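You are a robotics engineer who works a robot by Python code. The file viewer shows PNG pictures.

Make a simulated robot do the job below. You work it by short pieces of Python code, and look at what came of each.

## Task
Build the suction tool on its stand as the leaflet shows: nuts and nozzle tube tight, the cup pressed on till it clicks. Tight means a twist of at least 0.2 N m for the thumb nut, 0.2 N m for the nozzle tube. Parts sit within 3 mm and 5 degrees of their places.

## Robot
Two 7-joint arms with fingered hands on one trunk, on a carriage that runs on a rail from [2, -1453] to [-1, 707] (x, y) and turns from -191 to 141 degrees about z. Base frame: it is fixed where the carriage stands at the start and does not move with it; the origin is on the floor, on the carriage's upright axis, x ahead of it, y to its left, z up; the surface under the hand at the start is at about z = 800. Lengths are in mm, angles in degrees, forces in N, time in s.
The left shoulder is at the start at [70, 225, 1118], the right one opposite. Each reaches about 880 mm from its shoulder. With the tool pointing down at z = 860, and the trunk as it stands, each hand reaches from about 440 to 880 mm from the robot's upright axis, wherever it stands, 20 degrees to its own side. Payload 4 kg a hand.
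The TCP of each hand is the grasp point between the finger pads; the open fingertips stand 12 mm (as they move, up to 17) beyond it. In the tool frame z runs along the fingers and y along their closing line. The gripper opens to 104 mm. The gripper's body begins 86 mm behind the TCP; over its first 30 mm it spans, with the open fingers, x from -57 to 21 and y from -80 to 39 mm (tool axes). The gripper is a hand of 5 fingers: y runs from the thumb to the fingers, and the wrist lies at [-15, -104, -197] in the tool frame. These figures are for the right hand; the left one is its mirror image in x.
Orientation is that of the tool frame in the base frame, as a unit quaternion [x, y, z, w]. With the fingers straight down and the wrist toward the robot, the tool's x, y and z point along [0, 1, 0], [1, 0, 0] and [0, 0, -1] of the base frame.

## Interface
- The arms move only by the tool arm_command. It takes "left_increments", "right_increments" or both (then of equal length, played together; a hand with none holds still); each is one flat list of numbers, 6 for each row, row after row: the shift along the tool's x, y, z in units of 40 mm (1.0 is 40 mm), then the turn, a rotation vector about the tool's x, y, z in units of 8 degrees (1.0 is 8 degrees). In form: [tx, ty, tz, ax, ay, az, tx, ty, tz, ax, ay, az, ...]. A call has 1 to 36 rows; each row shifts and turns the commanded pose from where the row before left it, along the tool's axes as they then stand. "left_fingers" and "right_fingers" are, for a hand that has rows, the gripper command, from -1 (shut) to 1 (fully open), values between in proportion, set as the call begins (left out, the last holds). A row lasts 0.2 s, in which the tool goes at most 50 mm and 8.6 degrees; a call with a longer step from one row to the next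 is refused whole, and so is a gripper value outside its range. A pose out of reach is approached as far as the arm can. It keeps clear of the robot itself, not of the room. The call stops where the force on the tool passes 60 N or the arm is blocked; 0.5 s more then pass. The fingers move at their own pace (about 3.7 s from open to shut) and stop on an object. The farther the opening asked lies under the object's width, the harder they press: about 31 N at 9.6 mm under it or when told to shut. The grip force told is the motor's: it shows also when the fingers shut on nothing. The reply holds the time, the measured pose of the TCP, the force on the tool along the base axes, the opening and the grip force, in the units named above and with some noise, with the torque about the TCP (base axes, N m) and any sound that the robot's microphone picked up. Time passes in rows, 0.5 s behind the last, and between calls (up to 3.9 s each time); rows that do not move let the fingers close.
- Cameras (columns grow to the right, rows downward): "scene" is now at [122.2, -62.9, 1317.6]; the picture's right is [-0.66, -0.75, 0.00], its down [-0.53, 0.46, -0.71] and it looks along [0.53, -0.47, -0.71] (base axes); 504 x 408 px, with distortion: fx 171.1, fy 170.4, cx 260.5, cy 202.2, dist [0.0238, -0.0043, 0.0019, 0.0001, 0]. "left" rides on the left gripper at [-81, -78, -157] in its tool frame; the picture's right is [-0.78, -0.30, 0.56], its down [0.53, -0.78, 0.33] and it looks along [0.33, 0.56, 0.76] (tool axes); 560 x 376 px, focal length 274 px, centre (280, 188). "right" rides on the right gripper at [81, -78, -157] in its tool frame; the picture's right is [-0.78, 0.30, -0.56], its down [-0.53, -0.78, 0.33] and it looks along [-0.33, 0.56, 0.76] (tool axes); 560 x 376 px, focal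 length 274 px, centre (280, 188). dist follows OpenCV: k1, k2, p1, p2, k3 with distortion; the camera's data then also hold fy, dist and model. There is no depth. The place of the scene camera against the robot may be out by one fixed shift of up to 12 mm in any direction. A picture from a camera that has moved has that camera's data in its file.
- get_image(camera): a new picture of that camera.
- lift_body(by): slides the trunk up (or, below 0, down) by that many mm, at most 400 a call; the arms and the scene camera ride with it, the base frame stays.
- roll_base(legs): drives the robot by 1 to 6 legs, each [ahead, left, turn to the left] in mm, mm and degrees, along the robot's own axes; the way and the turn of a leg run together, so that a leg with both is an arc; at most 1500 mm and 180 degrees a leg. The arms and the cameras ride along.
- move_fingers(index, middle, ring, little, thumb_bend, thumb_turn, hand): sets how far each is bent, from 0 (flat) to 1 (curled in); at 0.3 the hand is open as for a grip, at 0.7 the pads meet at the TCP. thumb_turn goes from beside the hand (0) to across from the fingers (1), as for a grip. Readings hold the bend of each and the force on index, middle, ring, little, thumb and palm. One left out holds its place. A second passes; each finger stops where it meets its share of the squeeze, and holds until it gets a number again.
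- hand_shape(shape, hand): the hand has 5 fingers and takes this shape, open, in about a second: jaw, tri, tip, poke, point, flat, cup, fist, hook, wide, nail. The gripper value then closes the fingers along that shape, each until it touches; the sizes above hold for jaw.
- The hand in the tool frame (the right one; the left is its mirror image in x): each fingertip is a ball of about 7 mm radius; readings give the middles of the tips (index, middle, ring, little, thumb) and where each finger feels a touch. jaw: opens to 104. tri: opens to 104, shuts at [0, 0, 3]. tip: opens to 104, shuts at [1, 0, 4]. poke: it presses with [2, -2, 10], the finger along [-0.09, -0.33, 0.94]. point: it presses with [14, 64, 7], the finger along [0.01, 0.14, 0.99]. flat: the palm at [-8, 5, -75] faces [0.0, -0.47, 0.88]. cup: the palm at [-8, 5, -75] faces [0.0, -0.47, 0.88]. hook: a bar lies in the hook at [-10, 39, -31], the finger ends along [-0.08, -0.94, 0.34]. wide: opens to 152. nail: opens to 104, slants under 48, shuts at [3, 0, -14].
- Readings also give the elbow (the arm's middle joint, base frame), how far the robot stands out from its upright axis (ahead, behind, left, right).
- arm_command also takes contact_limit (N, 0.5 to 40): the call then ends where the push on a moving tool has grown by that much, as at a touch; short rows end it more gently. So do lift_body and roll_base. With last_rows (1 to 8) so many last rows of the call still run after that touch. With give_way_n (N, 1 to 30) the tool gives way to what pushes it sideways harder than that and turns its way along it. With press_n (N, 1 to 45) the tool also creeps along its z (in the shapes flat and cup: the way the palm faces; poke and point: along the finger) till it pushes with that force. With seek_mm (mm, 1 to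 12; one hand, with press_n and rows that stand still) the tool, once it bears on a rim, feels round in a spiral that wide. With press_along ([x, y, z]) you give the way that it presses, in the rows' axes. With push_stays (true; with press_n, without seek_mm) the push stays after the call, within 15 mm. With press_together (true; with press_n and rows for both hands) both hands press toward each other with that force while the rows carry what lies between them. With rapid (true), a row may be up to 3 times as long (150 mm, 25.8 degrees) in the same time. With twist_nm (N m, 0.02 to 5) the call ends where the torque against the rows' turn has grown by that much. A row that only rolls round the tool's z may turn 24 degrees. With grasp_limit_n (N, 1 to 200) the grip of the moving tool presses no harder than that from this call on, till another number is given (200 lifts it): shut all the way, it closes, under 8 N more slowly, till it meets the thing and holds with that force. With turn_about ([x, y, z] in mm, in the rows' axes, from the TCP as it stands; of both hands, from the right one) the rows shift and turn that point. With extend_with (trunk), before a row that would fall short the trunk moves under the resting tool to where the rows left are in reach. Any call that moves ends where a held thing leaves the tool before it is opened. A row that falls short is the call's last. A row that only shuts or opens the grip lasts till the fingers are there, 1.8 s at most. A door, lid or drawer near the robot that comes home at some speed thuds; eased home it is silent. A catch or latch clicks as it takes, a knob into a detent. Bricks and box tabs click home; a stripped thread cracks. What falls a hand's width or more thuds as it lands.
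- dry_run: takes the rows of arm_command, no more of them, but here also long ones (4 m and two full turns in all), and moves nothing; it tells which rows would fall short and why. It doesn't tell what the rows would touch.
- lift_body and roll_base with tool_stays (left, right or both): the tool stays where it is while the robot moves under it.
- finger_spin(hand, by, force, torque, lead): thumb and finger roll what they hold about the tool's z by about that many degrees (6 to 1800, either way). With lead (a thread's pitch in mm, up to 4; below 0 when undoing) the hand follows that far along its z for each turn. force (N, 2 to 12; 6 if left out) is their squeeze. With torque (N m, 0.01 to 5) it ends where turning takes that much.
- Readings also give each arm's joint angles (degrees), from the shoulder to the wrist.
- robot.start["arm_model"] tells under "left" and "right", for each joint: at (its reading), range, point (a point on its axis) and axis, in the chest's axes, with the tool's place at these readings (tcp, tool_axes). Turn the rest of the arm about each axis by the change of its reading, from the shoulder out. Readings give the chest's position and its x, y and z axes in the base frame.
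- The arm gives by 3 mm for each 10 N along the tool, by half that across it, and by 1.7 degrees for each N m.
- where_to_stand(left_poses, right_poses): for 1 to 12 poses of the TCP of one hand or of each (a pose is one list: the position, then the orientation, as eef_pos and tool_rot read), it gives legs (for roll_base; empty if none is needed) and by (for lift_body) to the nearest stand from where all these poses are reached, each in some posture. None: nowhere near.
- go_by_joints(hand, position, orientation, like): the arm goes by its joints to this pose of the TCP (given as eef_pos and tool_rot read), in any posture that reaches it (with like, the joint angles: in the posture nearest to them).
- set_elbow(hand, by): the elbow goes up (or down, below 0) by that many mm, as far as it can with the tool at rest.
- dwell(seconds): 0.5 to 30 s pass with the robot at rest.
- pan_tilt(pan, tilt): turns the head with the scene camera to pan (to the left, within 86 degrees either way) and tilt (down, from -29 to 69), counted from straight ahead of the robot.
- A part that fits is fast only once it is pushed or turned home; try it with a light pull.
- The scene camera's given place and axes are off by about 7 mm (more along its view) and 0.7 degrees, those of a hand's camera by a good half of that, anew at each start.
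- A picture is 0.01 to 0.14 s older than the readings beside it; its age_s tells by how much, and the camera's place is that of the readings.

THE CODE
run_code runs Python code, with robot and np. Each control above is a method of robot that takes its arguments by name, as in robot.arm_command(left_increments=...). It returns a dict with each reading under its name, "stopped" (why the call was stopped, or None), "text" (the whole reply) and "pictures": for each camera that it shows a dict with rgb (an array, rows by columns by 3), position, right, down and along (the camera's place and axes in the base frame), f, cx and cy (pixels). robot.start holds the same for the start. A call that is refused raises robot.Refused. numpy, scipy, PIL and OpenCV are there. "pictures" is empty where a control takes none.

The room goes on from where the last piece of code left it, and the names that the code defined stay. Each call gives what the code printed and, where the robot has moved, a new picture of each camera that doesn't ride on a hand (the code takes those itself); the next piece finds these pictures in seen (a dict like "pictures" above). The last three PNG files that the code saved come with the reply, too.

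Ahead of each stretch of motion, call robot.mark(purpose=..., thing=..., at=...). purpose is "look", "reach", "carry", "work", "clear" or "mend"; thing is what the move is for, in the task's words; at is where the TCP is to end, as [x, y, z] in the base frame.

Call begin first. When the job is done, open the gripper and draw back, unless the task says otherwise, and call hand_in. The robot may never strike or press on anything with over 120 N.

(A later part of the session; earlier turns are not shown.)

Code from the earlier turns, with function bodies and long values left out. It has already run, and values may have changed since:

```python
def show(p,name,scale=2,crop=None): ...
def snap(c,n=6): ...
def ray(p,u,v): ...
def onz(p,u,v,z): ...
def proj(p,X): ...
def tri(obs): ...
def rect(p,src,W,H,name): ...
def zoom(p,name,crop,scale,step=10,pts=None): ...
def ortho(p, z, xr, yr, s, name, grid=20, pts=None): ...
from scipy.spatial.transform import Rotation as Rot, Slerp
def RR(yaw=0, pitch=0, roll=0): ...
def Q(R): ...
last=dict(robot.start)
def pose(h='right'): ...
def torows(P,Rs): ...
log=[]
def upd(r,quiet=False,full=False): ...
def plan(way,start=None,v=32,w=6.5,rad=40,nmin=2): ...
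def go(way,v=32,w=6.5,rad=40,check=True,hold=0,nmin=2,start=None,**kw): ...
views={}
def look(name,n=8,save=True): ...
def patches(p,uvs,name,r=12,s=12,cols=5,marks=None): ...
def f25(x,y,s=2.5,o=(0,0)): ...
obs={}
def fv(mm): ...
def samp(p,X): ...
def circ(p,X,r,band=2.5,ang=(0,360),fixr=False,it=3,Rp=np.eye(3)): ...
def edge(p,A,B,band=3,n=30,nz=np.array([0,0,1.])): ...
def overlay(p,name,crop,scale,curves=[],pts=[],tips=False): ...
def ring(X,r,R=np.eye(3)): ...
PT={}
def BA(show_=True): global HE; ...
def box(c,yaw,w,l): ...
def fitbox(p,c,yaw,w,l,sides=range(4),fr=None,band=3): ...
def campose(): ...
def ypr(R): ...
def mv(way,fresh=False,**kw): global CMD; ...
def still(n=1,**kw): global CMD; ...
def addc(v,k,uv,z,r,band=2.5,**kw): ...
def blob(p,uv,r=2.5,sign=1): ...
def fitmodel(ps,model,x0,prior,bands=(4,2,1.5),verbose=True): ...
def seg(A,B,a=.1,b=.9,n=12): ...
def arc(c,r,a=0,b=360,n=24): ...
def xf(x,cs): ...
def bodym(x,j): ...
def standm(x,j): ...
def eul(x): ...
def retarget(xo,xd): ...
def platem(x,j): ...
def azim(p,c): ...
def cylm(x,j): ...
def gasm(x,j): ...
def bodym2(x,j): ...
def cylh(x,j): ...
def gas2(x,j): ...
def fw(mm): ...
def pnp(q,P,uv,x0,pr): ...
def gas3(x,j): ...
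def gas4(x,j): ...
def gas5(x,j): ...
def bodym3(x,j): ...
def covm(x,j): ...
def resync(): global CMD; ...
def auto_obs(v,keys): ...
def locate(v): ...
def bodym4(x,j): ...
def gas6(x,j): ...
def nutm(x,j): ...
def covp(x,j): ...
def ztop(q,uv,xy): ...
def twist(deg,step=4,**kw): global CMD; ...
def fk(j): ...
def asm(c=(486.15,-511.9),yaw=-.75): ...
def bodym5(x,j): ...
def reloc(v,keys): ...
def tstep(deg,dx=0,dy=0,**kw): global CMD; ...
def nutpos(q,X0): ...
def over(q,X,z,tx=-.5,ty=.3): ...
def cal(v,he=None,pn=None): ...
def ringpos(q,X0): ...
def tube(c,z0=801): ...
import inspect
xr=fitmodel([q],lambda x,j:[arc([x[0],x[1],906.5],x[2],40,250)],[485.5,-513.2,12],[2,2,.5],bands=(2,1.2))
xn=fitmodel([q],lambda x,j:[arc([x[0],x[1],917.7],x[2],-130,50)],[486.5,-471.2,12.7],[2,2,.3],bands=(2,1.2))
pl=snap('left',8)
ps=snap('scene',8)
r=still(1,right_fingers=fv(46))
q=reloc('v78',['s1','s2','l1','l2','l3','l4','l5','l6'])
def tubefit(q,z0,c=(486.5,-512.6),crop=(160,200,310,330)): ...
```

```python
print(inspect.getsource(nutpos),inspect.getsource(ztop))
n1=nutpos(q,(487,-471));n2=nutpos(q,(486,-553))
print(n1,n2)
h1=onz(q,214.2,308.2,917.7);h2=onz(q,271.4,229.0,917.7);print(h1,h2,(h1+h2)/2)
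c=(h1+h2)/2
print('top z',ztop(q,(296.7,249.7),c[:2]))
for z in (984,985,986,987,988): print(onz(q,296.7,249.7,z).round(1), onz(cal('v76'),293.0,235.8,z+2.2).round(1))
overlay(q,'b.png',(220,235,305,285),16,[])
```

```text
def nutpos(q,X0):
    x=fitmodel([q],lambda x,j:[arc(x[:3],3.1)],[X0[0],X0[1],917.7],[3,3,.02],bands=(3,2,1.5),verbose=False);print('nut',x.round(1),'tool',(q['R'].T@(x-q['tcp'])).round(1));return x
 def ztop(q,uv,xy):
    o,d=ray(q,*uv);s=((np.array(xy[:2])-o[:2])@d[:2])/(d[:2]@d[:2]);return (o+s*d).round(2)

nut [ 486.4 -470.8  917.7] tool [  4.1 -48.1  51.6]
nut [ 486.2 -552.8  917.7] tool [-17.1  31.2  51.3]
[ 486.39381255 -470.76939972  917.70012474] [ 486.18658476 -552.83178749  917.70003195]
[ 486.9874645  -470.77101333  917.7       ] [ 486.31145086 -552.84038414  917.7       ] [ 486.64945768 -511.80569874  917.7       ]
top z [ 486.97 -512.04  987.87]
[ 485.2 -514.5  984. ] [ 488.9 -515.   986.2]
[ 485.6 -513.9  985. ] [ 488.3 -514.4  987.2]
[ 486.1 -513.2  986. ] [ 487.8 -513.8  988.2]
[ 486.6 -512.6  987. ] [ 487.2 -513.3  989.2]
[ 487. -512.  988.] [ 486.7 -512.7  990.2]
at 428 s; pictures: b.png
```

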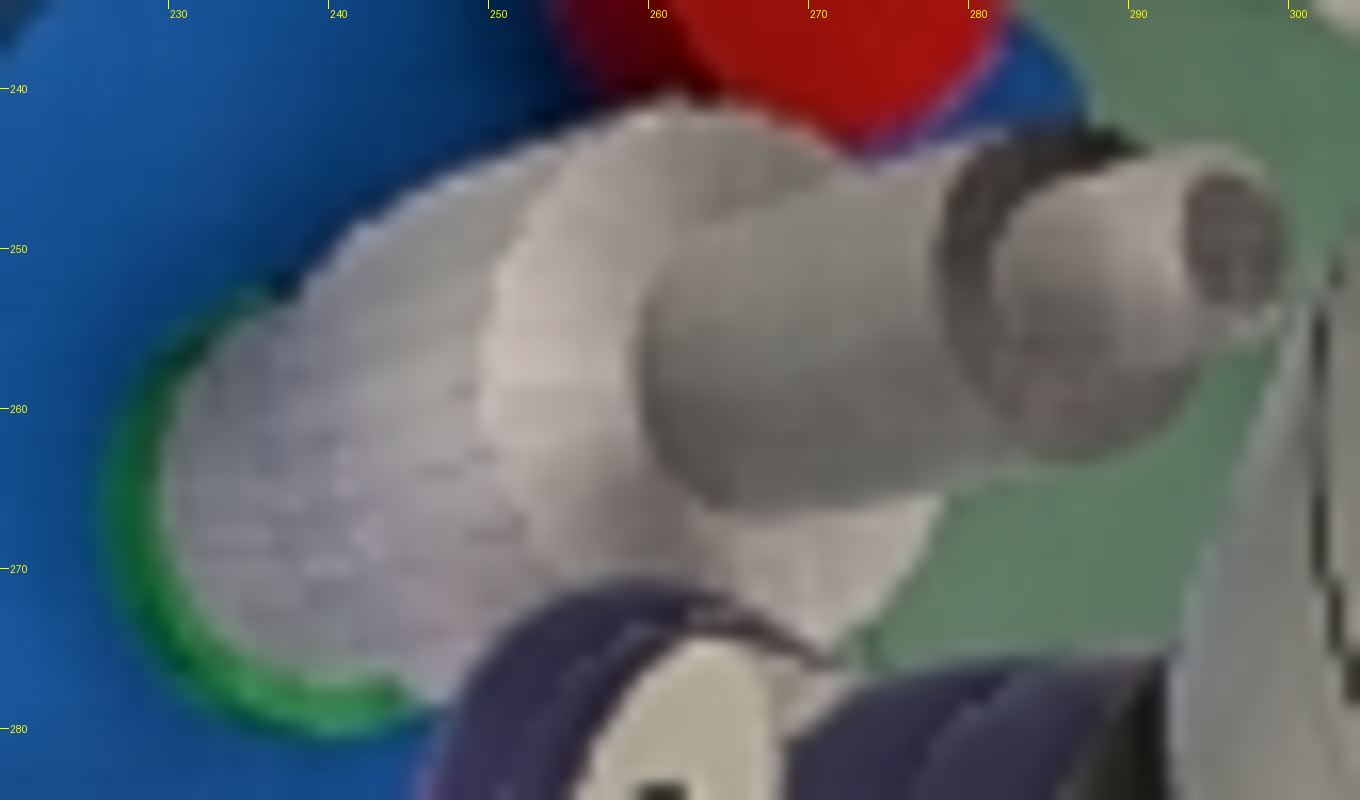

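```python
for i,l in enumerate(log):
    if l.get('right_shape')=='tri':
        R=Rot.from_quat(l['right_tool_rot']).as_matrix()
        print(i,l['time_s'],l['right_eef_pos'],ypr(R)[0],'op',l['right_opening'],'T',l['right_wrist_torque'][2],'Ft',(R.T@l['right_ft_force']).round(1),l['right_finger forces'],[l['right_fingertips'][j] for j in (0,1,4)])
```

```text
11 23.6 [576.2, -569.6, 877.3] 30.25 op 102.8 T 0.02 Ft [-0.7  0.3  0.5] [0.0, 0.0, 0.1, 0.0, 0.0, 0.0] [[8.9, 56.7, 2.7], [-7.6, 57.6, 3.5], [0.2, -59.1, 2.2]]
12 26.1 [609.0, -628.1, 861.6] -25.07 op 47.3 T 0.03 Ft [-0.4 -0.1  0.3] [0.0, 0.0, 0.0, 0.0, 0.0, 0.0] [[8.6, 31.0, 3.8], [-7.7, 30.9, 4.7], [-0.1, -31.6, 3.3]]
13 27.4 [606.6, -628.1, 823.9] -24.91 op 36.7 T 0.0 Ft [ 0.1 -0.  -0.6] [0.0, 0.1, 0.1, 0.0, 0.0, 0.0] [[8.8, 26.1, 3.7], [-9.3, 26.1, 3.9], [0.3, -26.4, 3.2]]
14 28.7 [606.7, -628.4, 824.3] -24.91 op 21.6 T 0.02 Ft [-1.4  0.8  0.1] [4.3, 4.0, 0.0, 0.0, 8.0, 0.0] [[8.3, 17.5, 3.5], [-9.6, 18.1, 2.9], [0.2, -16.4, 1.9]]
15 31.5 [486.0, -511.2, 911.1] 0.0 op 21.6 T -0.01 Ft [ 0.1 -0.9  0.8] [4.3, 3.9, 0.0, 0.1, 8.0, 0.1] [[8.3, 17.5, 3.5], [-7.9, 18.7, 3.8], [0.2, -16.4, 1.9]]
16 34.0 [483.6, -512.8, 889.9] -0.0 op 22.7 T -0.04 Ft [-0.6 -0.  -1. ] [4.7, 3.7, 0.0, 0.1, 8.3, 0.0] [[8.1, 17.0, 4.4], [-9.3, 17.1, 2.6], [1.0, -15.8, 1.6]]
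17 35.5 [483.3, -512.5, 889.9] 0.0 op 43.4 T 0.0 Ft [-1.2  0.4 -0.8] [0.3, 0.6, 0.0, 0.0, 0.1, 0.0] [[8.4, 28.9, 4.0], [-8.4, 27.6, 3.7], [-0.5, -28.9, 3.6]]
18 38.6 [575.8, -437.1, 866.8] -49.13 op 102.7 T 0.0 Ft [-0.   0.5  0. ] [0.1, 0.0, 0.0, 0.1, 0.0, 0.0] [[8.7, 57.0, 2.9], [-7.0, 60.1, 2.8], [-0.6, -59.9, 1.8]]
60 254.5 [486.0, -551.5, 935.7] 19.95 op 97.8 T 0.01 Ft [-0.4 -0.8 -0.5] [0.0, 0.0, 0.0, 0.0, 0.0, 0.1] [[9.4, 57.7, 2.7], [-9.3, 56.1, 4.4], [-0.3, -58.7, 1.6]]
61 257.9 [485.0, -550.5, 916.1] 19.95 op 34.8 T -0.01 Ft [-0.5  0.8  0.1] [0.0, 0.1, 0.0, 0.0, 0.1, 0.0] [[7.8, 24.6, 3.9], [-8.3, 25.0, 3.6], [0.2, -24.7, 3.6]]
62 259.0 [485.6, -555.0, 915.1] 19.95 op 29.6 T -0.02 Ft [-0.5 -1.  -0.1] [0.0, 0.0, 0.0, 0.1, 0.1, 0.0] [[8.6, 22.2, 4.6], [-9.2, 22.0, 4.2], [0.3, -23.4, 2.7]]
63 260.3 [486.2, -553.8, 914.7] 19.95 op 15.8 T -0.04 Ft [ 0.4 -1.3  0.4] [11.7, 10.0, 0.0, 0.0, 23.7, 0.1] [[10.1, 14.8, 4.1], [-9.5, 14.8, 2.9], [-0.4, -17.3, 3.6]]
64 261.6 [485.6, -553.4, 914.3] 8.35 op 15.2 T 0.16 Ft [ 3.3 -2.4 -0.4] [12.0, 10.2, 0.0, 0.0, 23.0, 0.0] [[10.0, 14.3, 4.2], [-9.2, 15.0, 3.0], [-2.6, -16.6, 2.4]]
65 262.6 [486.0, -553.7, 914.6] -0.49 op 14.6 T 0.18 Ft [ 1.9 -3.1 -0.2] [12.4, 8.0, 0.1, 0.0, 21.5, 0.0] [[9.2, 14.2, 4.3], [-9.2, 15.0, 3.0], [-2.5, -17.1, 3.2]]
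66 263.7 [484.8, -554.5, 914.8] -9.41 op 14.6 T 0.21 Ft [ 0.6 -2.2  0.4] [12.4, 8.2, 0.0, 0.0, 21.1, 0.0] [[9.2, 14.2, 4.3], [-9.2, 15.0, 3.0], [-2.5, -17.1, 3.2]]
67 264.9 [484.6, -554.8, 914.9] -23.67 op 14.5 T 0.25 Ft [-0.3 -1.   0.7] [15.2, 7.9, 0.0, 0.0, 21.1, 0.0] [[10.4, 14.2, 4.3], [-10.2, 13.7, 3.0], [-2.5, -17.1, 3.2]]
68 266.0 [483.1, -554.3, 915.6] -37.38 op 14.8 T 0.24 Ft [-4.7 -0.8 -0. ] [15.2, 7.9, 0.0, 0.0, 25.2, 0.0] [[9.4, 14.7, 4.3], [-9.3, 11.6, 2.0], [-0.5, -17.1, 3.9]]
69 268.2 [493.7, -555.0, 920.3] -51.94 op 7.5 T -0.04 Ft [ 7.8  6.8 -1.3] [0.0, 0.0, 0.0, 0.0, 10.1, 0.1] [[8.1, 11.2, 4.3], [-7.9, 12.0, 5.1], [9.3, -2.3, -0.5]]
70 269.2 [502.1, -553.8, 924.0] -52.31 op 8.2 T -0.12 Ft [13.7 11.5  1.3] [0.1, 0.1, 0.0, 0.1, 16.2, 0.0] [[8.1, 11.2, 4.3], [-7.7, 11.3, 4.3], [1.1, -9.6, 2.4]]
71 271.7 [510.5, -554.2, 939.8] -52.09 op 7.6 T -0.02 Ft [ 1.6  1.2 -0.2] [0.1, 0.0, 0.1, 0.0, 0.1, 0.0] [[8.1, 11.2, 4.3], [-7.7, 11.3, 4.3], [0.0, -12.2, 2.5]]
72 274.1 [487.1, -553.9, 931.2] -14.86 op 36.6 T -0.03 Ft [-0.5 -0.1  0.4] [0.0, 0.0, 0.1, 0.0, 0.0, 0.0] [[8.0, 25.1, 4.3], [-7.7, 25.6, 4.1], [-0.1, -26.6, 2.9]]
73 275.3 [487.5, -553.1, 917.9] -14.86 op 32.7 T -0.03 Ft [ 0.4 -0.5 -0. ] [0.0, 0.1, 0.0, 0.1, 0.0, 0.1] [[8.6, 23.0, 4.0], [-8.8, 23.3, 3.6], [0.1, -24.5, 2.8]]
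74 276.4 [485.4, -551.7, 914.5] -14.86 op 18.5 T -0.02 Ft [-0.6 -2.4  0.1] [12.1, 11.9, 0.0, 0.1, 27.7, 0.0] [[9.7, 15.3, 3.0], [-9.4, 16.2, 2.7], [0.0, -15.7, 2.1]]
75 277.3 [486.0, -551.0, 915.4] -21.76 op 18.5 T 0.09 Ft [ 2.1 -2.9 -0.1] [12.7, 13.0, 0.0, 0.1, 26.8, 0.1] [[8.6, 15.7, 2.9], [-9.4, 16.2, 2.7], [-2.1, -15.9, 2.5]]
76 277.9 [485.7, -550.3, 915.4] -25.83 op 18.6 T 0.14 Ft [ 0.8 -3.  -0.1] [13.1, 13.5, 0.0, 0.0, 27.0, 0.0] [[7.8, 14.4, 3.4], [-9.0, 17.3, 3.2], [-3.7, -16.7, 2.8]]
77 278.6 [485.7, -550.2, 915.3] -29.59 op 19.1 T 0.23 Ft [ 1.9 -2.3 -0.4] [14.0, 13.4, 0.0, 0.1, 27.3, 0.1] [[7.8, 14.4, 3.4], [-9.0, 17.3, 3.2], [-3.6, -15.5, 0.8]]
78 279.3 [486.0, -550.1, 915.3] -33.18 op 18.5 T 0.28 Ft [ 1.2 -3.9  0.6] [15.6, 12.0, 0.1, 0.1, 28.8, 0.0] [[9.2, 14.2, 3.7], [-10.1, 17.4, 3.6], [-4.8, -16.6, 2.2]]
79 281.0 [487.1, -550.2, 915.0] -33.18 op 37.6 T 0.01 Ft [ 0.1 -0.1  0.1] [0.1, 0.1, 0.0, 0.1, 0.1, 0.0] [[8.7, 25.2, 3.6], [-9.1, 26.1, 3.4], [-1.1, -26.9, 3.1]]
80 283.2 [487.4, -473.4, 931.4] -10.87 op 37.6 T 0.0 Ft [-0.2  0.4 -0.7] [0.0, 0.0, 0.0, 0.0, 0.0, 0.0] [[8.7, 25.2, 3.6], [-9.1, 26.1, 3.4], [-1.1, -26.9, 3.1]]
81 284.5 [485.7, -469.4, 914.1] -11.03 op 32.1 T -0.01 Ft [-0.3 -0.6 -0.2] [0.0, 0.0, 0.1, 0.0, 0.0, 0.1] [[7.5, 23.8, 4.3], [-9.1, 23.7, 3.9], [0.2, -23.2, 2.7]]
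82 285.6 [486.5, -469.3, 912.6] -10.87 op 15.7 T 0.0 Ft [ 0.8 -2.5  0.3] [8.3, 9.8, 0.0, 0.0, 19.0, 0.0] [[9.6, 13.3, 4.4], [-10.5, 16.4, 4.0], [0.1, -17.4, 2.8]]
83 286.7 [486.4, -469.1, 913.0] -20.68 op 14.9 T 0.08 Ft [ 2.6 -0.5 -0.5] [9.4, 9.8, 0.0, 0.0, 19.2, 0.1] [[9.9, 12.7, 3.4], [-8.9, 15.2, 3.7], [-1.7, -18.1, 3.0]]
84 287.4 [486.0, -468.7, 914.6] -24.5 op 14.4 T 0.11 Ft [1.8 0.5 0. ] [11.0, 12.1, 0.1, 0.0, 21.3, 0.1] [[8.9, 12.8, 3.9], [-8.7, 16.6, 3.9], [-2.4, -16.2, 2.7]]
85 288.1 [486.0, -469.2, 915.1] -28.5 op 13.8 T 0.19 Ft [ 1.9  0.3 -0.9] [11.7, 10.2, 0.1, 0.0, 19.2, 0.1] [[8.9, 12.8, 3.9], [-9.7, 16.0, 4.0], [-2.6, -17.1, 3.4]]
86 289.4 [486.3, -469.9, 914.0] -28.82 op 32.6 T 0.05 Ft [-0.6  0.4  0.7] [0.1, 0.0, 0.0, 0.0, 0.1, 0.1] [[8.5, 23.1, 4.8], [-9.1, 22.3, 4.1], [-0.7, -25.0, 2.8]]
87 290.9 [486.3, -470.6, 914.8] -10.87 op 33.0 T 0.0 Ft [ 1.  -0.6 -0.3] [0.1, 0.0, 0.1, 0.0, 0.1, 0.0] [[8.5, 23.1, 4.8], [-9.1, 22.3, 4.1], [-0.7, -25.0, 2.8]]
88 292.2 [486.4, -471.1, 914.3] -10.96 op 15.7 T -0.06 Ft [-0.4 -0.6 -0.3] [13.4, 18.8, 0.1, 0.0, 29.7, 0.0] [[8.1, 15.2, 3.1], [-5.4, 16.4, 4.0], [1.3, -16.8, 2.5]]
89 293.3 [486.1, -470.4, 914.9] -21.6 op 15.5 T 0.02 Ft [ 0.3 -0.9 -0.8] [9.8, 13.8, 0.1, 0.0, 23.4, 0.0] [[10.6, 14.6, 2.9], [-7.5, 16.6, 3.8], [-3.2, -15.9, 2.4]]
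90 294.0 [486.3, -470.3, 914.4] -25.58 op 16.2 T 0.04 Ft [-0.  -1.7 -0.1] [10.1, 13.4, 0.1, 0.0, 22.2, 0.0] [[10.6, 14.6, 2.9], [-7.0, 15.5, 4.5], [-3.2, -15.9, 2.4]]
91 294.6 [485.8, -471.0, 914.2] -29.49 op 16.2 T 0.2 Ft [ 1.6 -1.  -0.4] [13.2, 13.7, 0.0, 0.0, 23.7, 0.1] [[8.7, 14.2, 3.5], [-7.0, 15.5, 4.5], [-3.2, -15.9, 2.4]]
92 295.2 [485.2, -470.3, 913.9] -32.2 op 16.7 T 0.2 Ft [ 0.9 -1.   0.8] [13.5, 10.5, 0.0, 0.0, 22.8, 0.0] [[9.6, 14.5, 2.7], [-11.0, 14.9, 2.8], [-3.2, -15.9, 2.4]]
93 295.9 [486.0, -470.7, 913.5] -35.33 op 15.5 T 0.16 Ft [ 0.7 -1.4  0.2] [13.2, 11.9, 0.1, 0.1, 23.8, 0.1] [[10.1, 13.4, 3.5], [-9.6, 15.8, 4.0], [-1.7, -15.0, 2.9]]
94 296.6 [486.3, -470.7, 913.5] -42.2 op 15.6 T 0.27 Ft [-0.  -0.5  1. ] [16.1, 13.0, 0.0, 0.0, 24.0, 0.0] [[9.5, 15.3, 3.7], [-8.7, 15.3, 4.4], [-1.7, -15.0, 2.9]]
95 297.2 [486.5, -470.8, 913.6] -44.1 op 15.6 T 0.27 Ft [-0.7 -1.6 -0.4] [15.3, 12.2, 0.1, 0.0, 24.7, 0.0] [[9.5, 15.3, 3.7], [-8.7, 15.3, 4.4], [-1.7, -15.0, 2.9]]
96 298.7 [487.1, -471.3, 915.0] -44.72 op 39.3 T 0.05 Ft [ 0.6 -0.3  0.6] [0.0, 0.0, 0.0, 0.0, 0.0, 0.0] [[9.9, 25.7, 4.2], [-8.2, 26.9, 4.2], [-0.3, -27.4, 3.3]]
97 302.2 [448.1, -805.5, 848.6] -30.15 op 39.3 T 0.02 Ft [-1.4 -0.  -0.3] [0.0, 0.1, 0.0, 0.0, 0.1, 0.0] [[9.9, 25.7, 4.2], [-8.2, 26.9, 4.2], [-0.3, -27.4, 3.3]]
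at 428 s; pictures: none, as the robot has not moved
```

```python
robot.mark(purpose='reach',thing='nozzle tube',at=[486.5,-511.5,941])
resync()
r=mv([([491,-516,995],RR(-60)),([486.5,-511.5,1008],RR(20))],v=14,w=8,rad=15)
r=upd(robot.hand_shape(shape='tri',hand='right'))
p=look('v79')
q=reloc('v79',['s1','s3','s4','l1','l2','l3']);print(q['tcp'])
for k,uv in obs['v79'].items(): print(k,np.round(uv,1),np.round(proj(q,PT[k])[0]-uv,2))
x=tubefit(q,907,c=(486.6,-512),crop=(150,200,300,320))
```

```text
time_s: 431.5 | eef_pos: [484.7, -511.7, 1008.1] | ft_force: [-0.1, -0.6, 0.8] | wrist_torque: [0.01, 0.05, 0.0] | opening: 44.7 | grip_force: 0.0 | bend: [0.52, 0.93, 0.95, 0.96, 0.52, 1.0] | finger forces: [0.0, 0.0, 0.0, 0.0, 0.0, 0.1] | fingertips: [[-0.1, 30.2, 4.1], [-8.3, -3.8, -47.3], [-24.9, -7.1, -56.3], [-36.2, -8.5, -62.2], [-0.8, -30.3, 3.1]] | joint angles: [-10.5, 77.7, 19.7, 97.3, 90.1, -64.9, -18.4] | right joints allow a turn about the tool's z of: [210.0, -150.0] | yaw,pitch,roll [20.04 -0.    0.  ] | stopped None
   rows 14 err [-1.8 -0.2  0.1]
time_s: 432.4 | eef_pos: [484.6, -511.5, 1007.7] | ft_force: [0.0, 0.0, -0.5] | wrist_torque: [-0.02, -0.01, 0.03] | opening: 101.5 | grip_force: 0.0 | bend: [0.31, 0.33, 0.95, 0.96, 0.3, 0.97] | finger forces: [0.0, 0.0, 0.0, 0.0, 0.1, 0.0] | fingertips: [[7.6, 55.5, 3.6], [-10.2, 54.9, 4.0], [-24.9, -7.1, -56.3], [-36.2, -8.5, -62.2], [0.4, -58.9, 2.0]] | joint angles: [-10.6, 77.7, 19.7, 97.3, 90.0, -64.9, -18.3] | yaw,pitch,roll [19.95 -0.    0.  ] | stopped None
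locate [ 0.02 -0.2  -1.27 -0.    0.11 -0.02] 1.89
locate [ 0.03 -0.2  -1.3  -0.    0.11 -0.02] 2.13
[ 486.40685402 -512.52938229 1007.84060094]
s1 [177.6 207.4] [ 0.1 -0.1]
s3 [121.3 250.6] [-0.1  -0.09]
s4 [205.5 339.1] [ 0.45 -0.03]
l1 [309.7 173. ] [-1.36  2.12]
l2 [280.4 193.1] [ 0.31 -0.23]
l3 [302.9 192.6] [-1.79  2.02]
fit [ 486.   -512.34  909.07] sd [0.48 0.24 1.13] med 0.175 n 75
tool [ 0.3 -0.3 40.8]
at 432 s; pictures: scene, v.png, a.png
```

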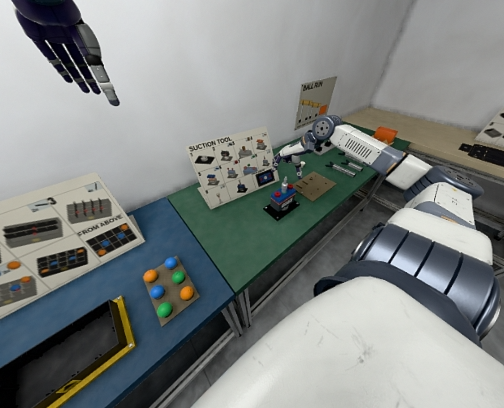

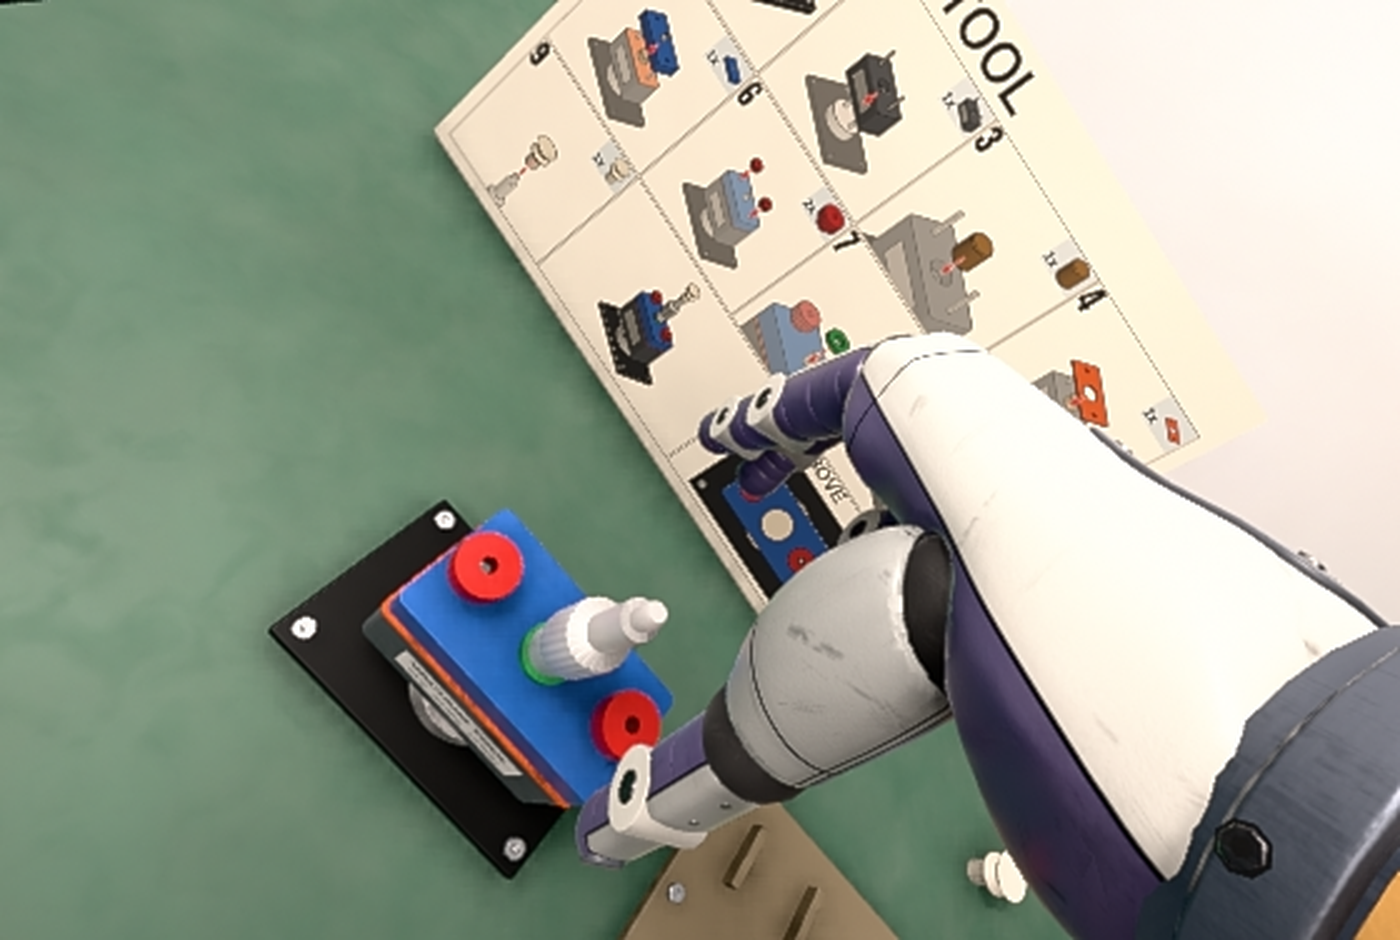

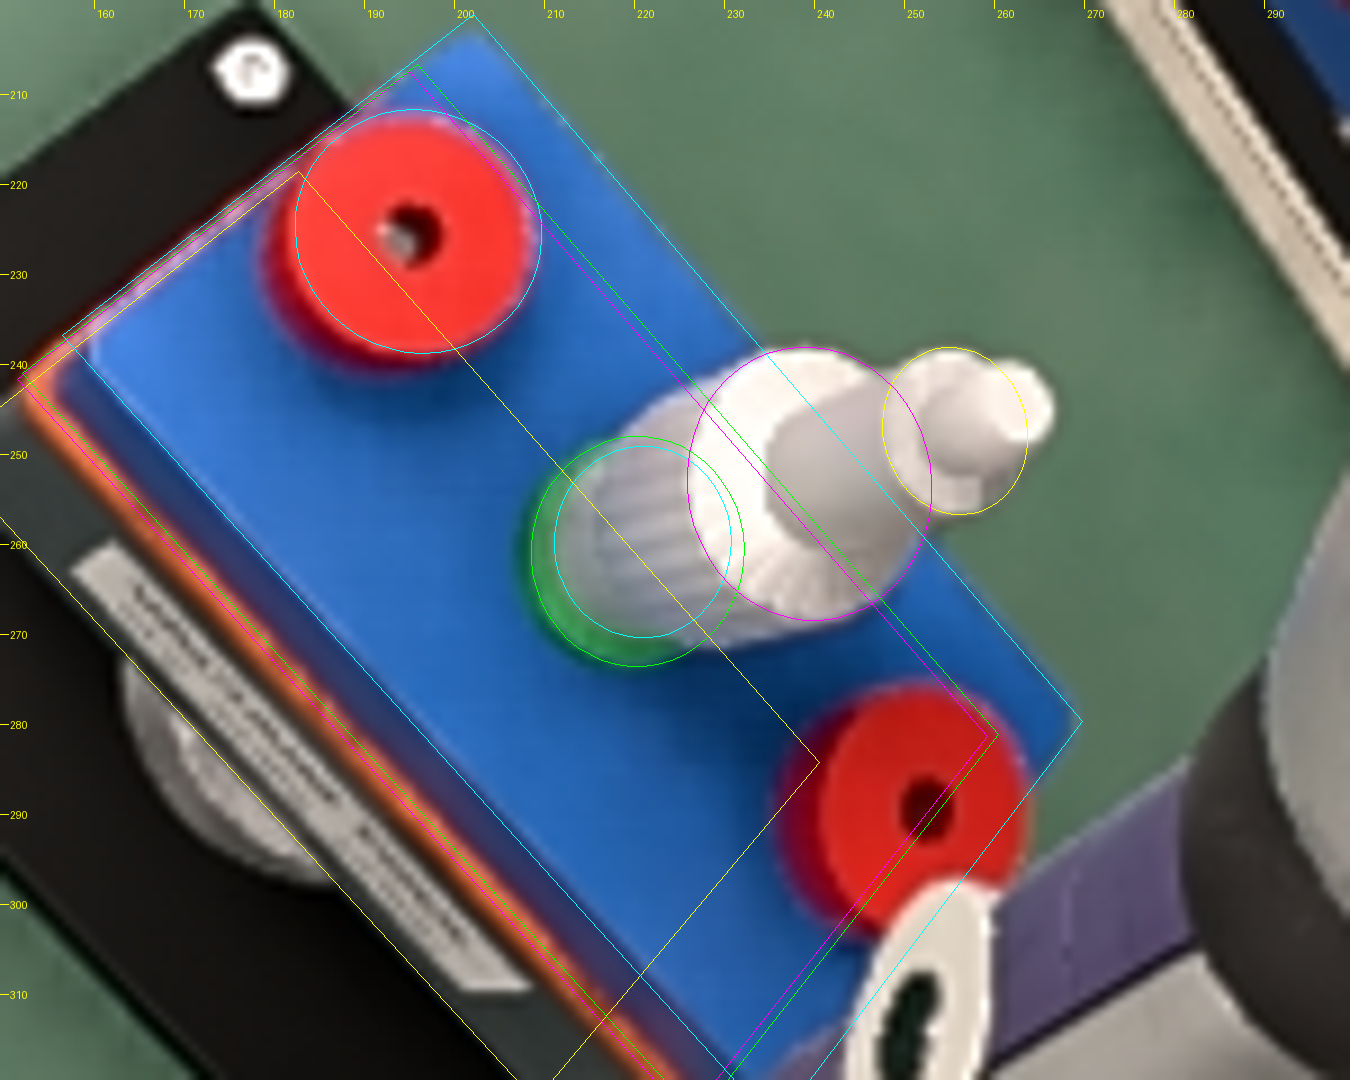

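```python
q=reloc('v79',['s1','s3','s4','l2']);print(q['tcp'])
x=tubefit(q,908,c=(486.5,-512.1),crop=(150,200,300,320))
t=over(q,(486.3,-512.1),940.5);print(t[0])
r=mv([t],v=5,right_fingers=fv(35),contact_limit=2.5)
p=look('v80')
```

```text
locate [-0.25 -0.1  -0.2  -0.02  0.04  0.02] 0.15
locate [-0.25 -0.1  -0.2  -0.02  0.04  0.02] 0.15
[ 486.13196078 -512.43308481 1008.94074777]
fit [ 485.97 -512.35  909.74] sd [0.46 0.23 1.07] med 0.175 n 74
tool [ 0.1 -0.2 41.2]
[ 486.21518702 -510.79959401  939.55943626]
time_s: 435.9 | eef_pos: [487.0, -509.5, 939.0] | ft_force: [-0.5, 0.8, 0.0] | wrist_torque: [-0.02, -0.02, 0.02] | opening: 35.9 | grip_force: 0.1 | bend: [0.57, 0.56, 0.95, 0.96, 0.56, 1.0] | finger forces: [0.1, 0.0, 0.1, 0.0, 0.1, 0.0] | fingertips: [[9.2, 23.8, 3.5], [-9.1, 25.3, 4.2], [-24.8, -6.8, -54.8], [-37.0, -7.7, -60.6], [-0.2, -24.7, 3.2]] | joint angles: [-11.0, 73.9, 12.2, 95.8, 86.9, -57.2, -21.1] | right joints allow a turn about the tool's z of: [180.0, -150.0] | yaw,pitch,roll [19.95 -0.    0.  ] | stopped None
   rows 16 err [ 0.8  1.3 -0.6]
at 436 s; pictures: scene, a.png, v.png
```

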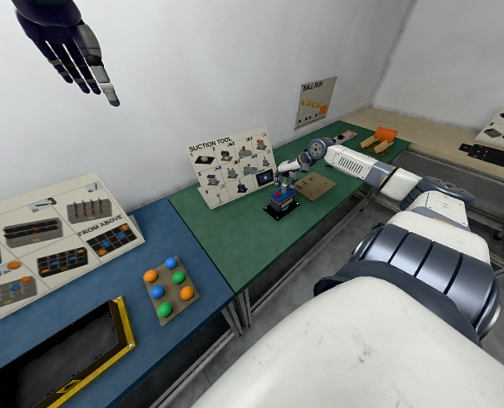

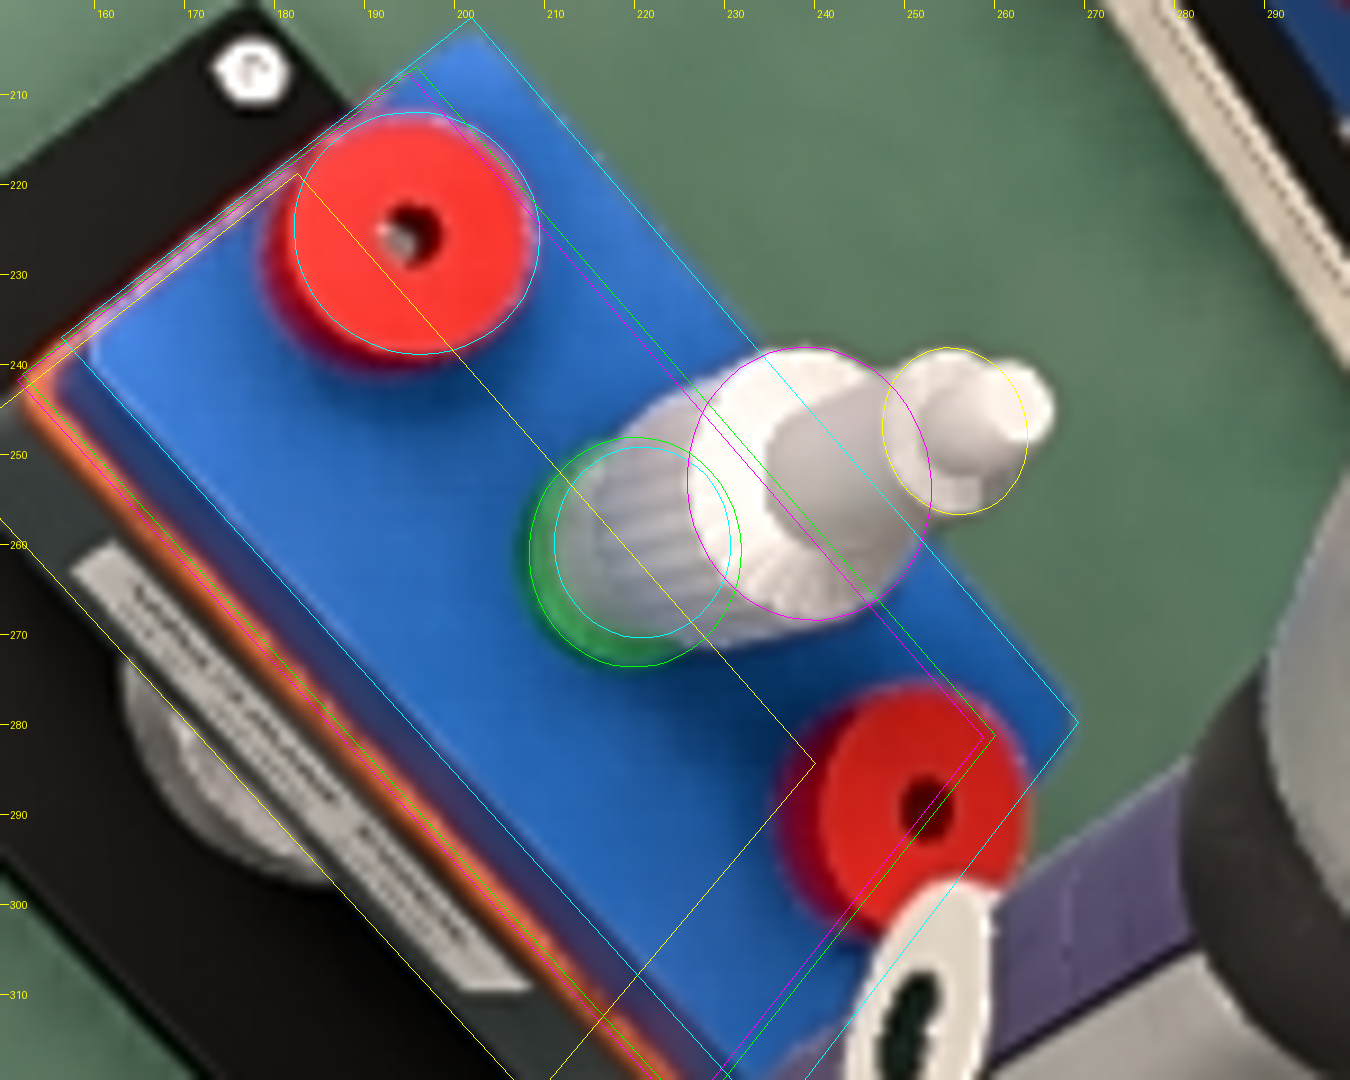

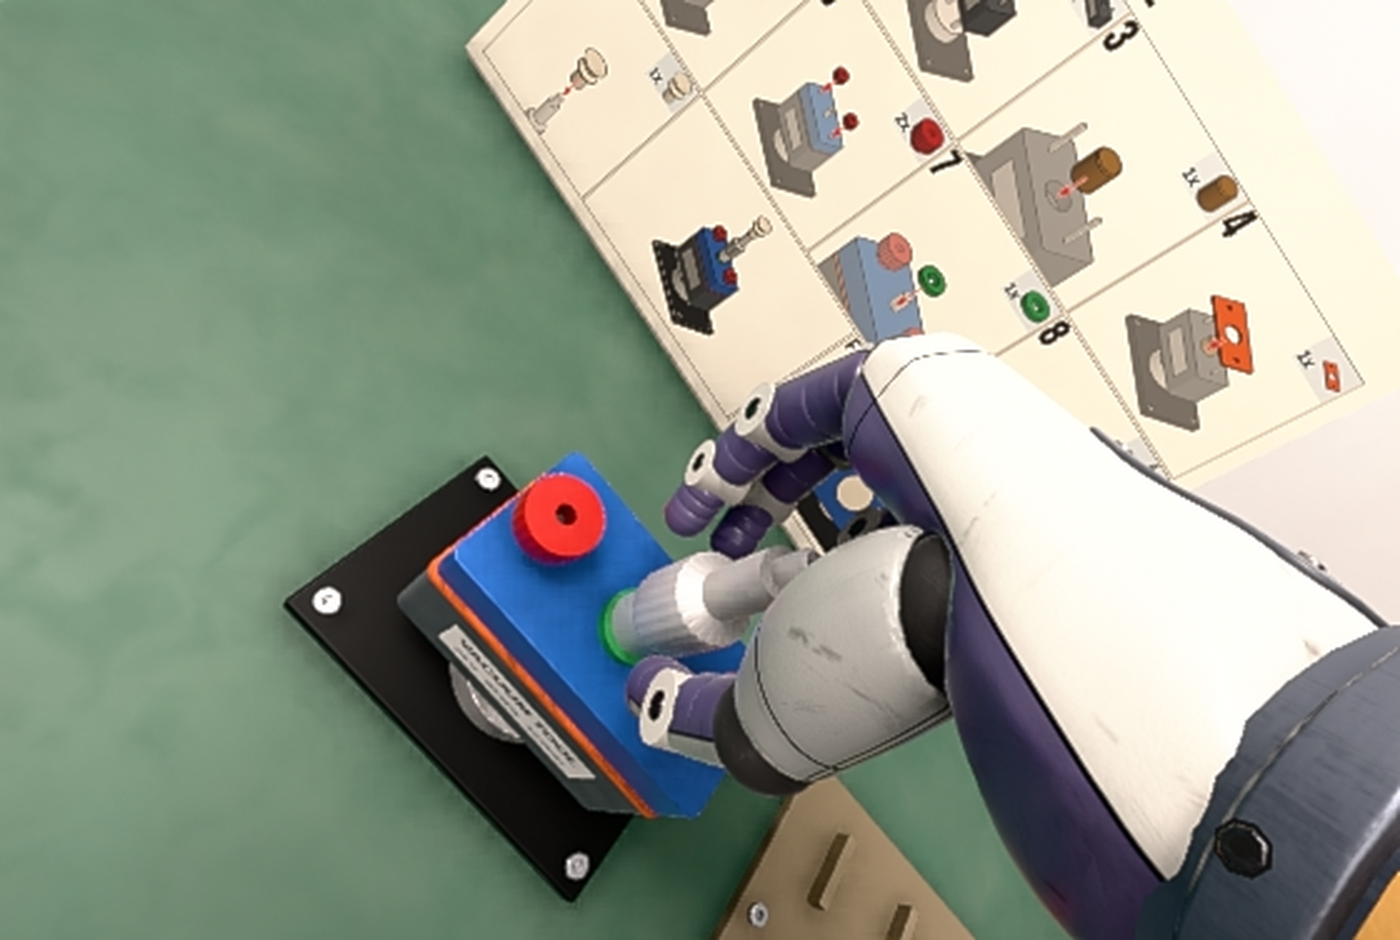

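```python
q=reloc('v80',['s1','s3','s4']);print(q['tcp'],ypr(q['R']))
print('tube in tool',(q['R'].T@(np.array([486.3,-512.1,936])-q['tcp'])).round(1))
a=20
x=fitmodel([q],lambda x,j:[arc([x[0],x[1],x[2]],10,60+a,200+a),arc([x[0],x[1],x[2]+41],12.7,30+a,210+a)],[486.3,-512.1,908.8],[1,1,.3],bands=(2.5,1.2))
print('tube in tool',(q['R'].T@(x+[0,0,28]-q['tcp'])).round(1))
overlay(q,'a.png',(220,185,340,295),10,[ring(x,10),ring(x+[0,0,69],7.1),ring(x+[0,0,41],12.7),ring([x[0],x[1],q['tcp'][2]-3.5],12.7)],tips=True)
```

```text
locate [ 0.98 -0.47 -0.   -0.05 -0.02  0.07] 0.33
locate [ 0.99 -0.47 -0.01 -0.05 -0.02  0.07] 0.33
[ 485.97155501 -510.61072418  940.62750959] [19.95  0.13 -0.16]
tube in tool [-1.5 -0.2  4.6]
fit [ 485.74 -511.91  908.83] sd [0.19 0.12 0.29] med 0.155 n 50
tube in tool [-1.1 -0.7  3.8]
at 436 s; pictures: a.png
```

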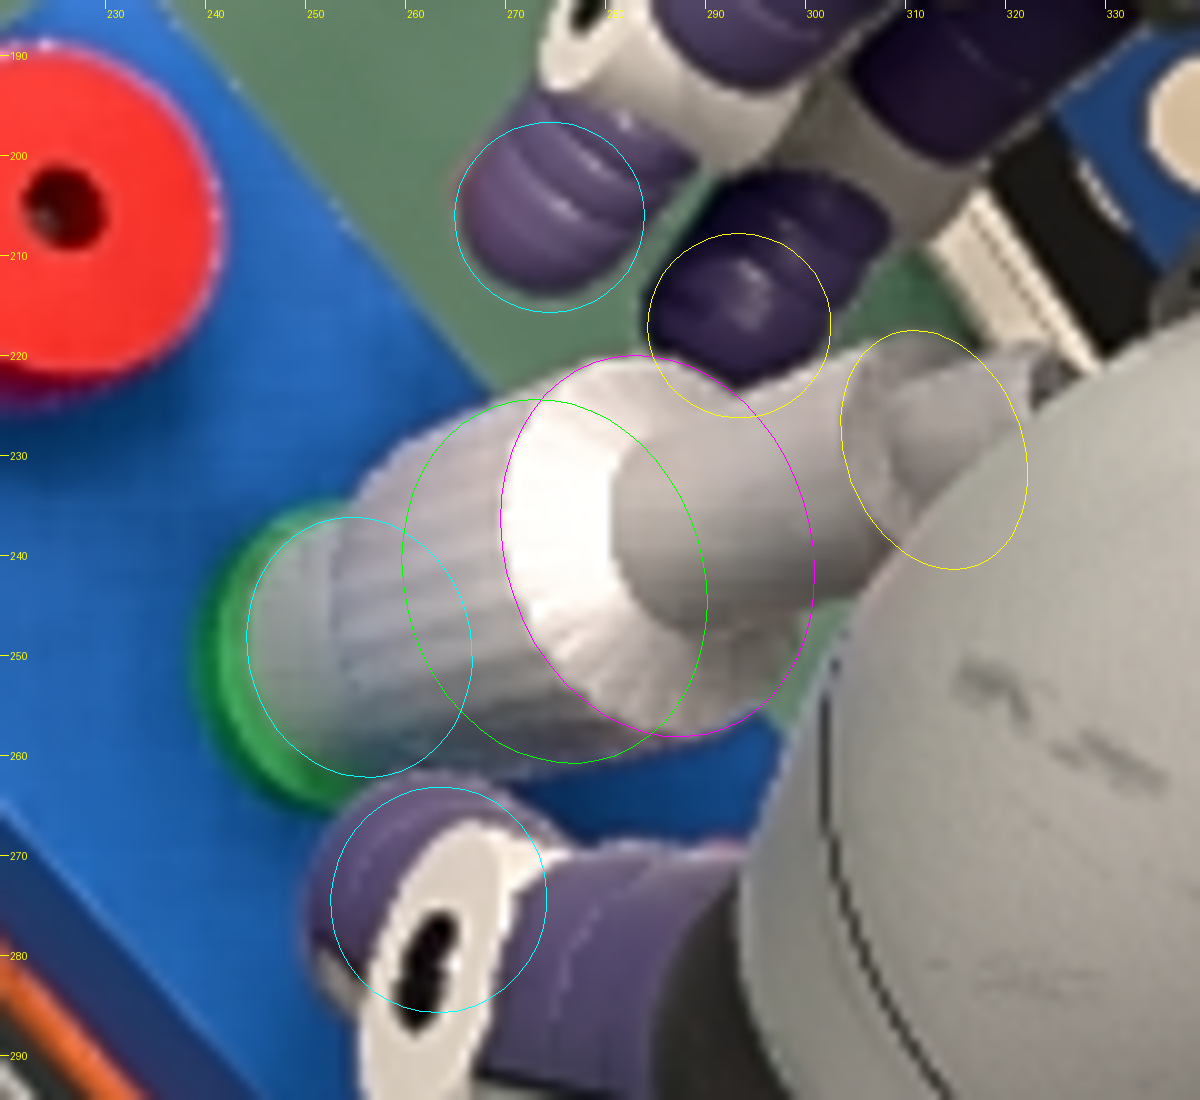

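```python
robot.mark(purpose='work',thing='nozzle tube',at=[486.3,-511,939])
r=upd(robot.arm_command(right_increments=[-.7/40,-.7/40,0,0,0,0]+[0.]*6*4,right_fingers=fv(8),grasp_limit_n=31));CMD=None
print((pose()[1].T@r['right_mean force']).round(1))
```

```text
time_s: 437.8 | eef_pos: [486.9, -509.9, 938.5] | ft_force: [-1.1, 0.9, 0.5] | mean force: [-1.91, 1.1, 0.32] | wrist_torque: [0.02, 0.01, 0.05] | opening: 16.7 | grip_force: 22.9 | bend: [0.66, 0.63, 1.0, 1.0, 0.62, 1.0] | finger forces: [10.6, 14.5, 0.1, 0.0, 23.7, 0.0] | fingertips: [[9.2, 12.8, 2.7], [-8.2, 17.3, 3.8], [-24.8, -5.8, -64.3], [-37.9, -7.6, -70.4], [1.9, -16.3, 2.3]] | touch: [[5.6, 10.6, 3.3], [-7.6, 13.0, 3.3], -, -, [-0.1, -11.1, 1.8]] | joint angles: [-10.8, 73.9, 12.0, 95.6, 87.0, -57.2, -21.3] | right joints allow a turn about the tool's z of: [180.0, -150.0] | yaw,pitch,roll [19.95 -0.    0.  ] | stopped None
[ 1.7 -1.4 -0.3]
at 438 s; pictures: scene
```

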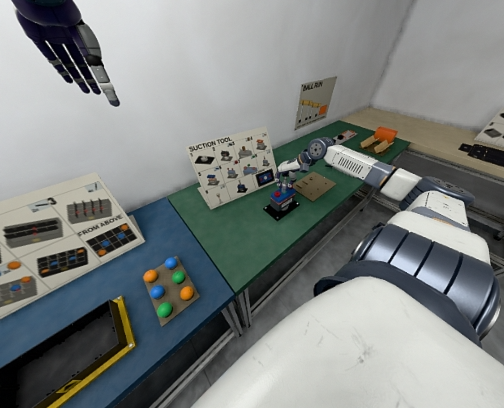

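```python
p=look('v81',save=False)
T=0
for i in range(8):
    T,F=tstep(10 if T<0.1 else 6.6 if T<0.18 else 3.3)
    Ft=pose()[1].T@last['right_ft_force']
    if T>=0.2 or F>4.5 or Ft[0]<-2.2: break
p=look('v82',save=False)
overlay(views['v81'],'a.png',(200,175,340,295),8,[])
overlay(views['v82'],'b.png',(200,175,340,295),8,[])
```

```text
yaw 10.3 [486.1, -510.7, 938.7] T [0.0, -0.03, 0.12] F [-2.9, 2.1, 0.3] Ft [ 2.6 -2.5 -0.3] ff [10.2, 16.5, 0.1, 0.0, 26.1, 0.0] tips [[8.9, 11.2, 3.5], [-7.8, 17.9, 4.0], [-1.8, -15.9, 2.4]] None []
yaw 3.89 [486.1, -510.6, 938.8] T [0.02, -0.01, 0.17] F [-0.7, 2.7, -0.7] Ft [ 2.7 -0.5  0.7] ff [10.6, 13.7, 0.0, 0.0, 23.8, 0.0] tips [[8.9, 11.2, 3.5], [-10.5, 17.5, 2.9], [-3.1, -15.9, 2.0]] None []
yaw -2.84 [486.3, -510.5, 938.8] T [0.04, 0.0, 0.23] F [-1.2, 3.5, 0.4] Ft [ 3.4 -1.4 -0.4] ff [12.5, 12.7, 0.0, 0.0, 24.1, 0.1] tips [[8.9, 11.2, 3.5], [-10.5, 17.5, 2.9], [-3.1, -15.9, 2.0]] None []
at 441 s; pictures: scene, a.png, b.png
```

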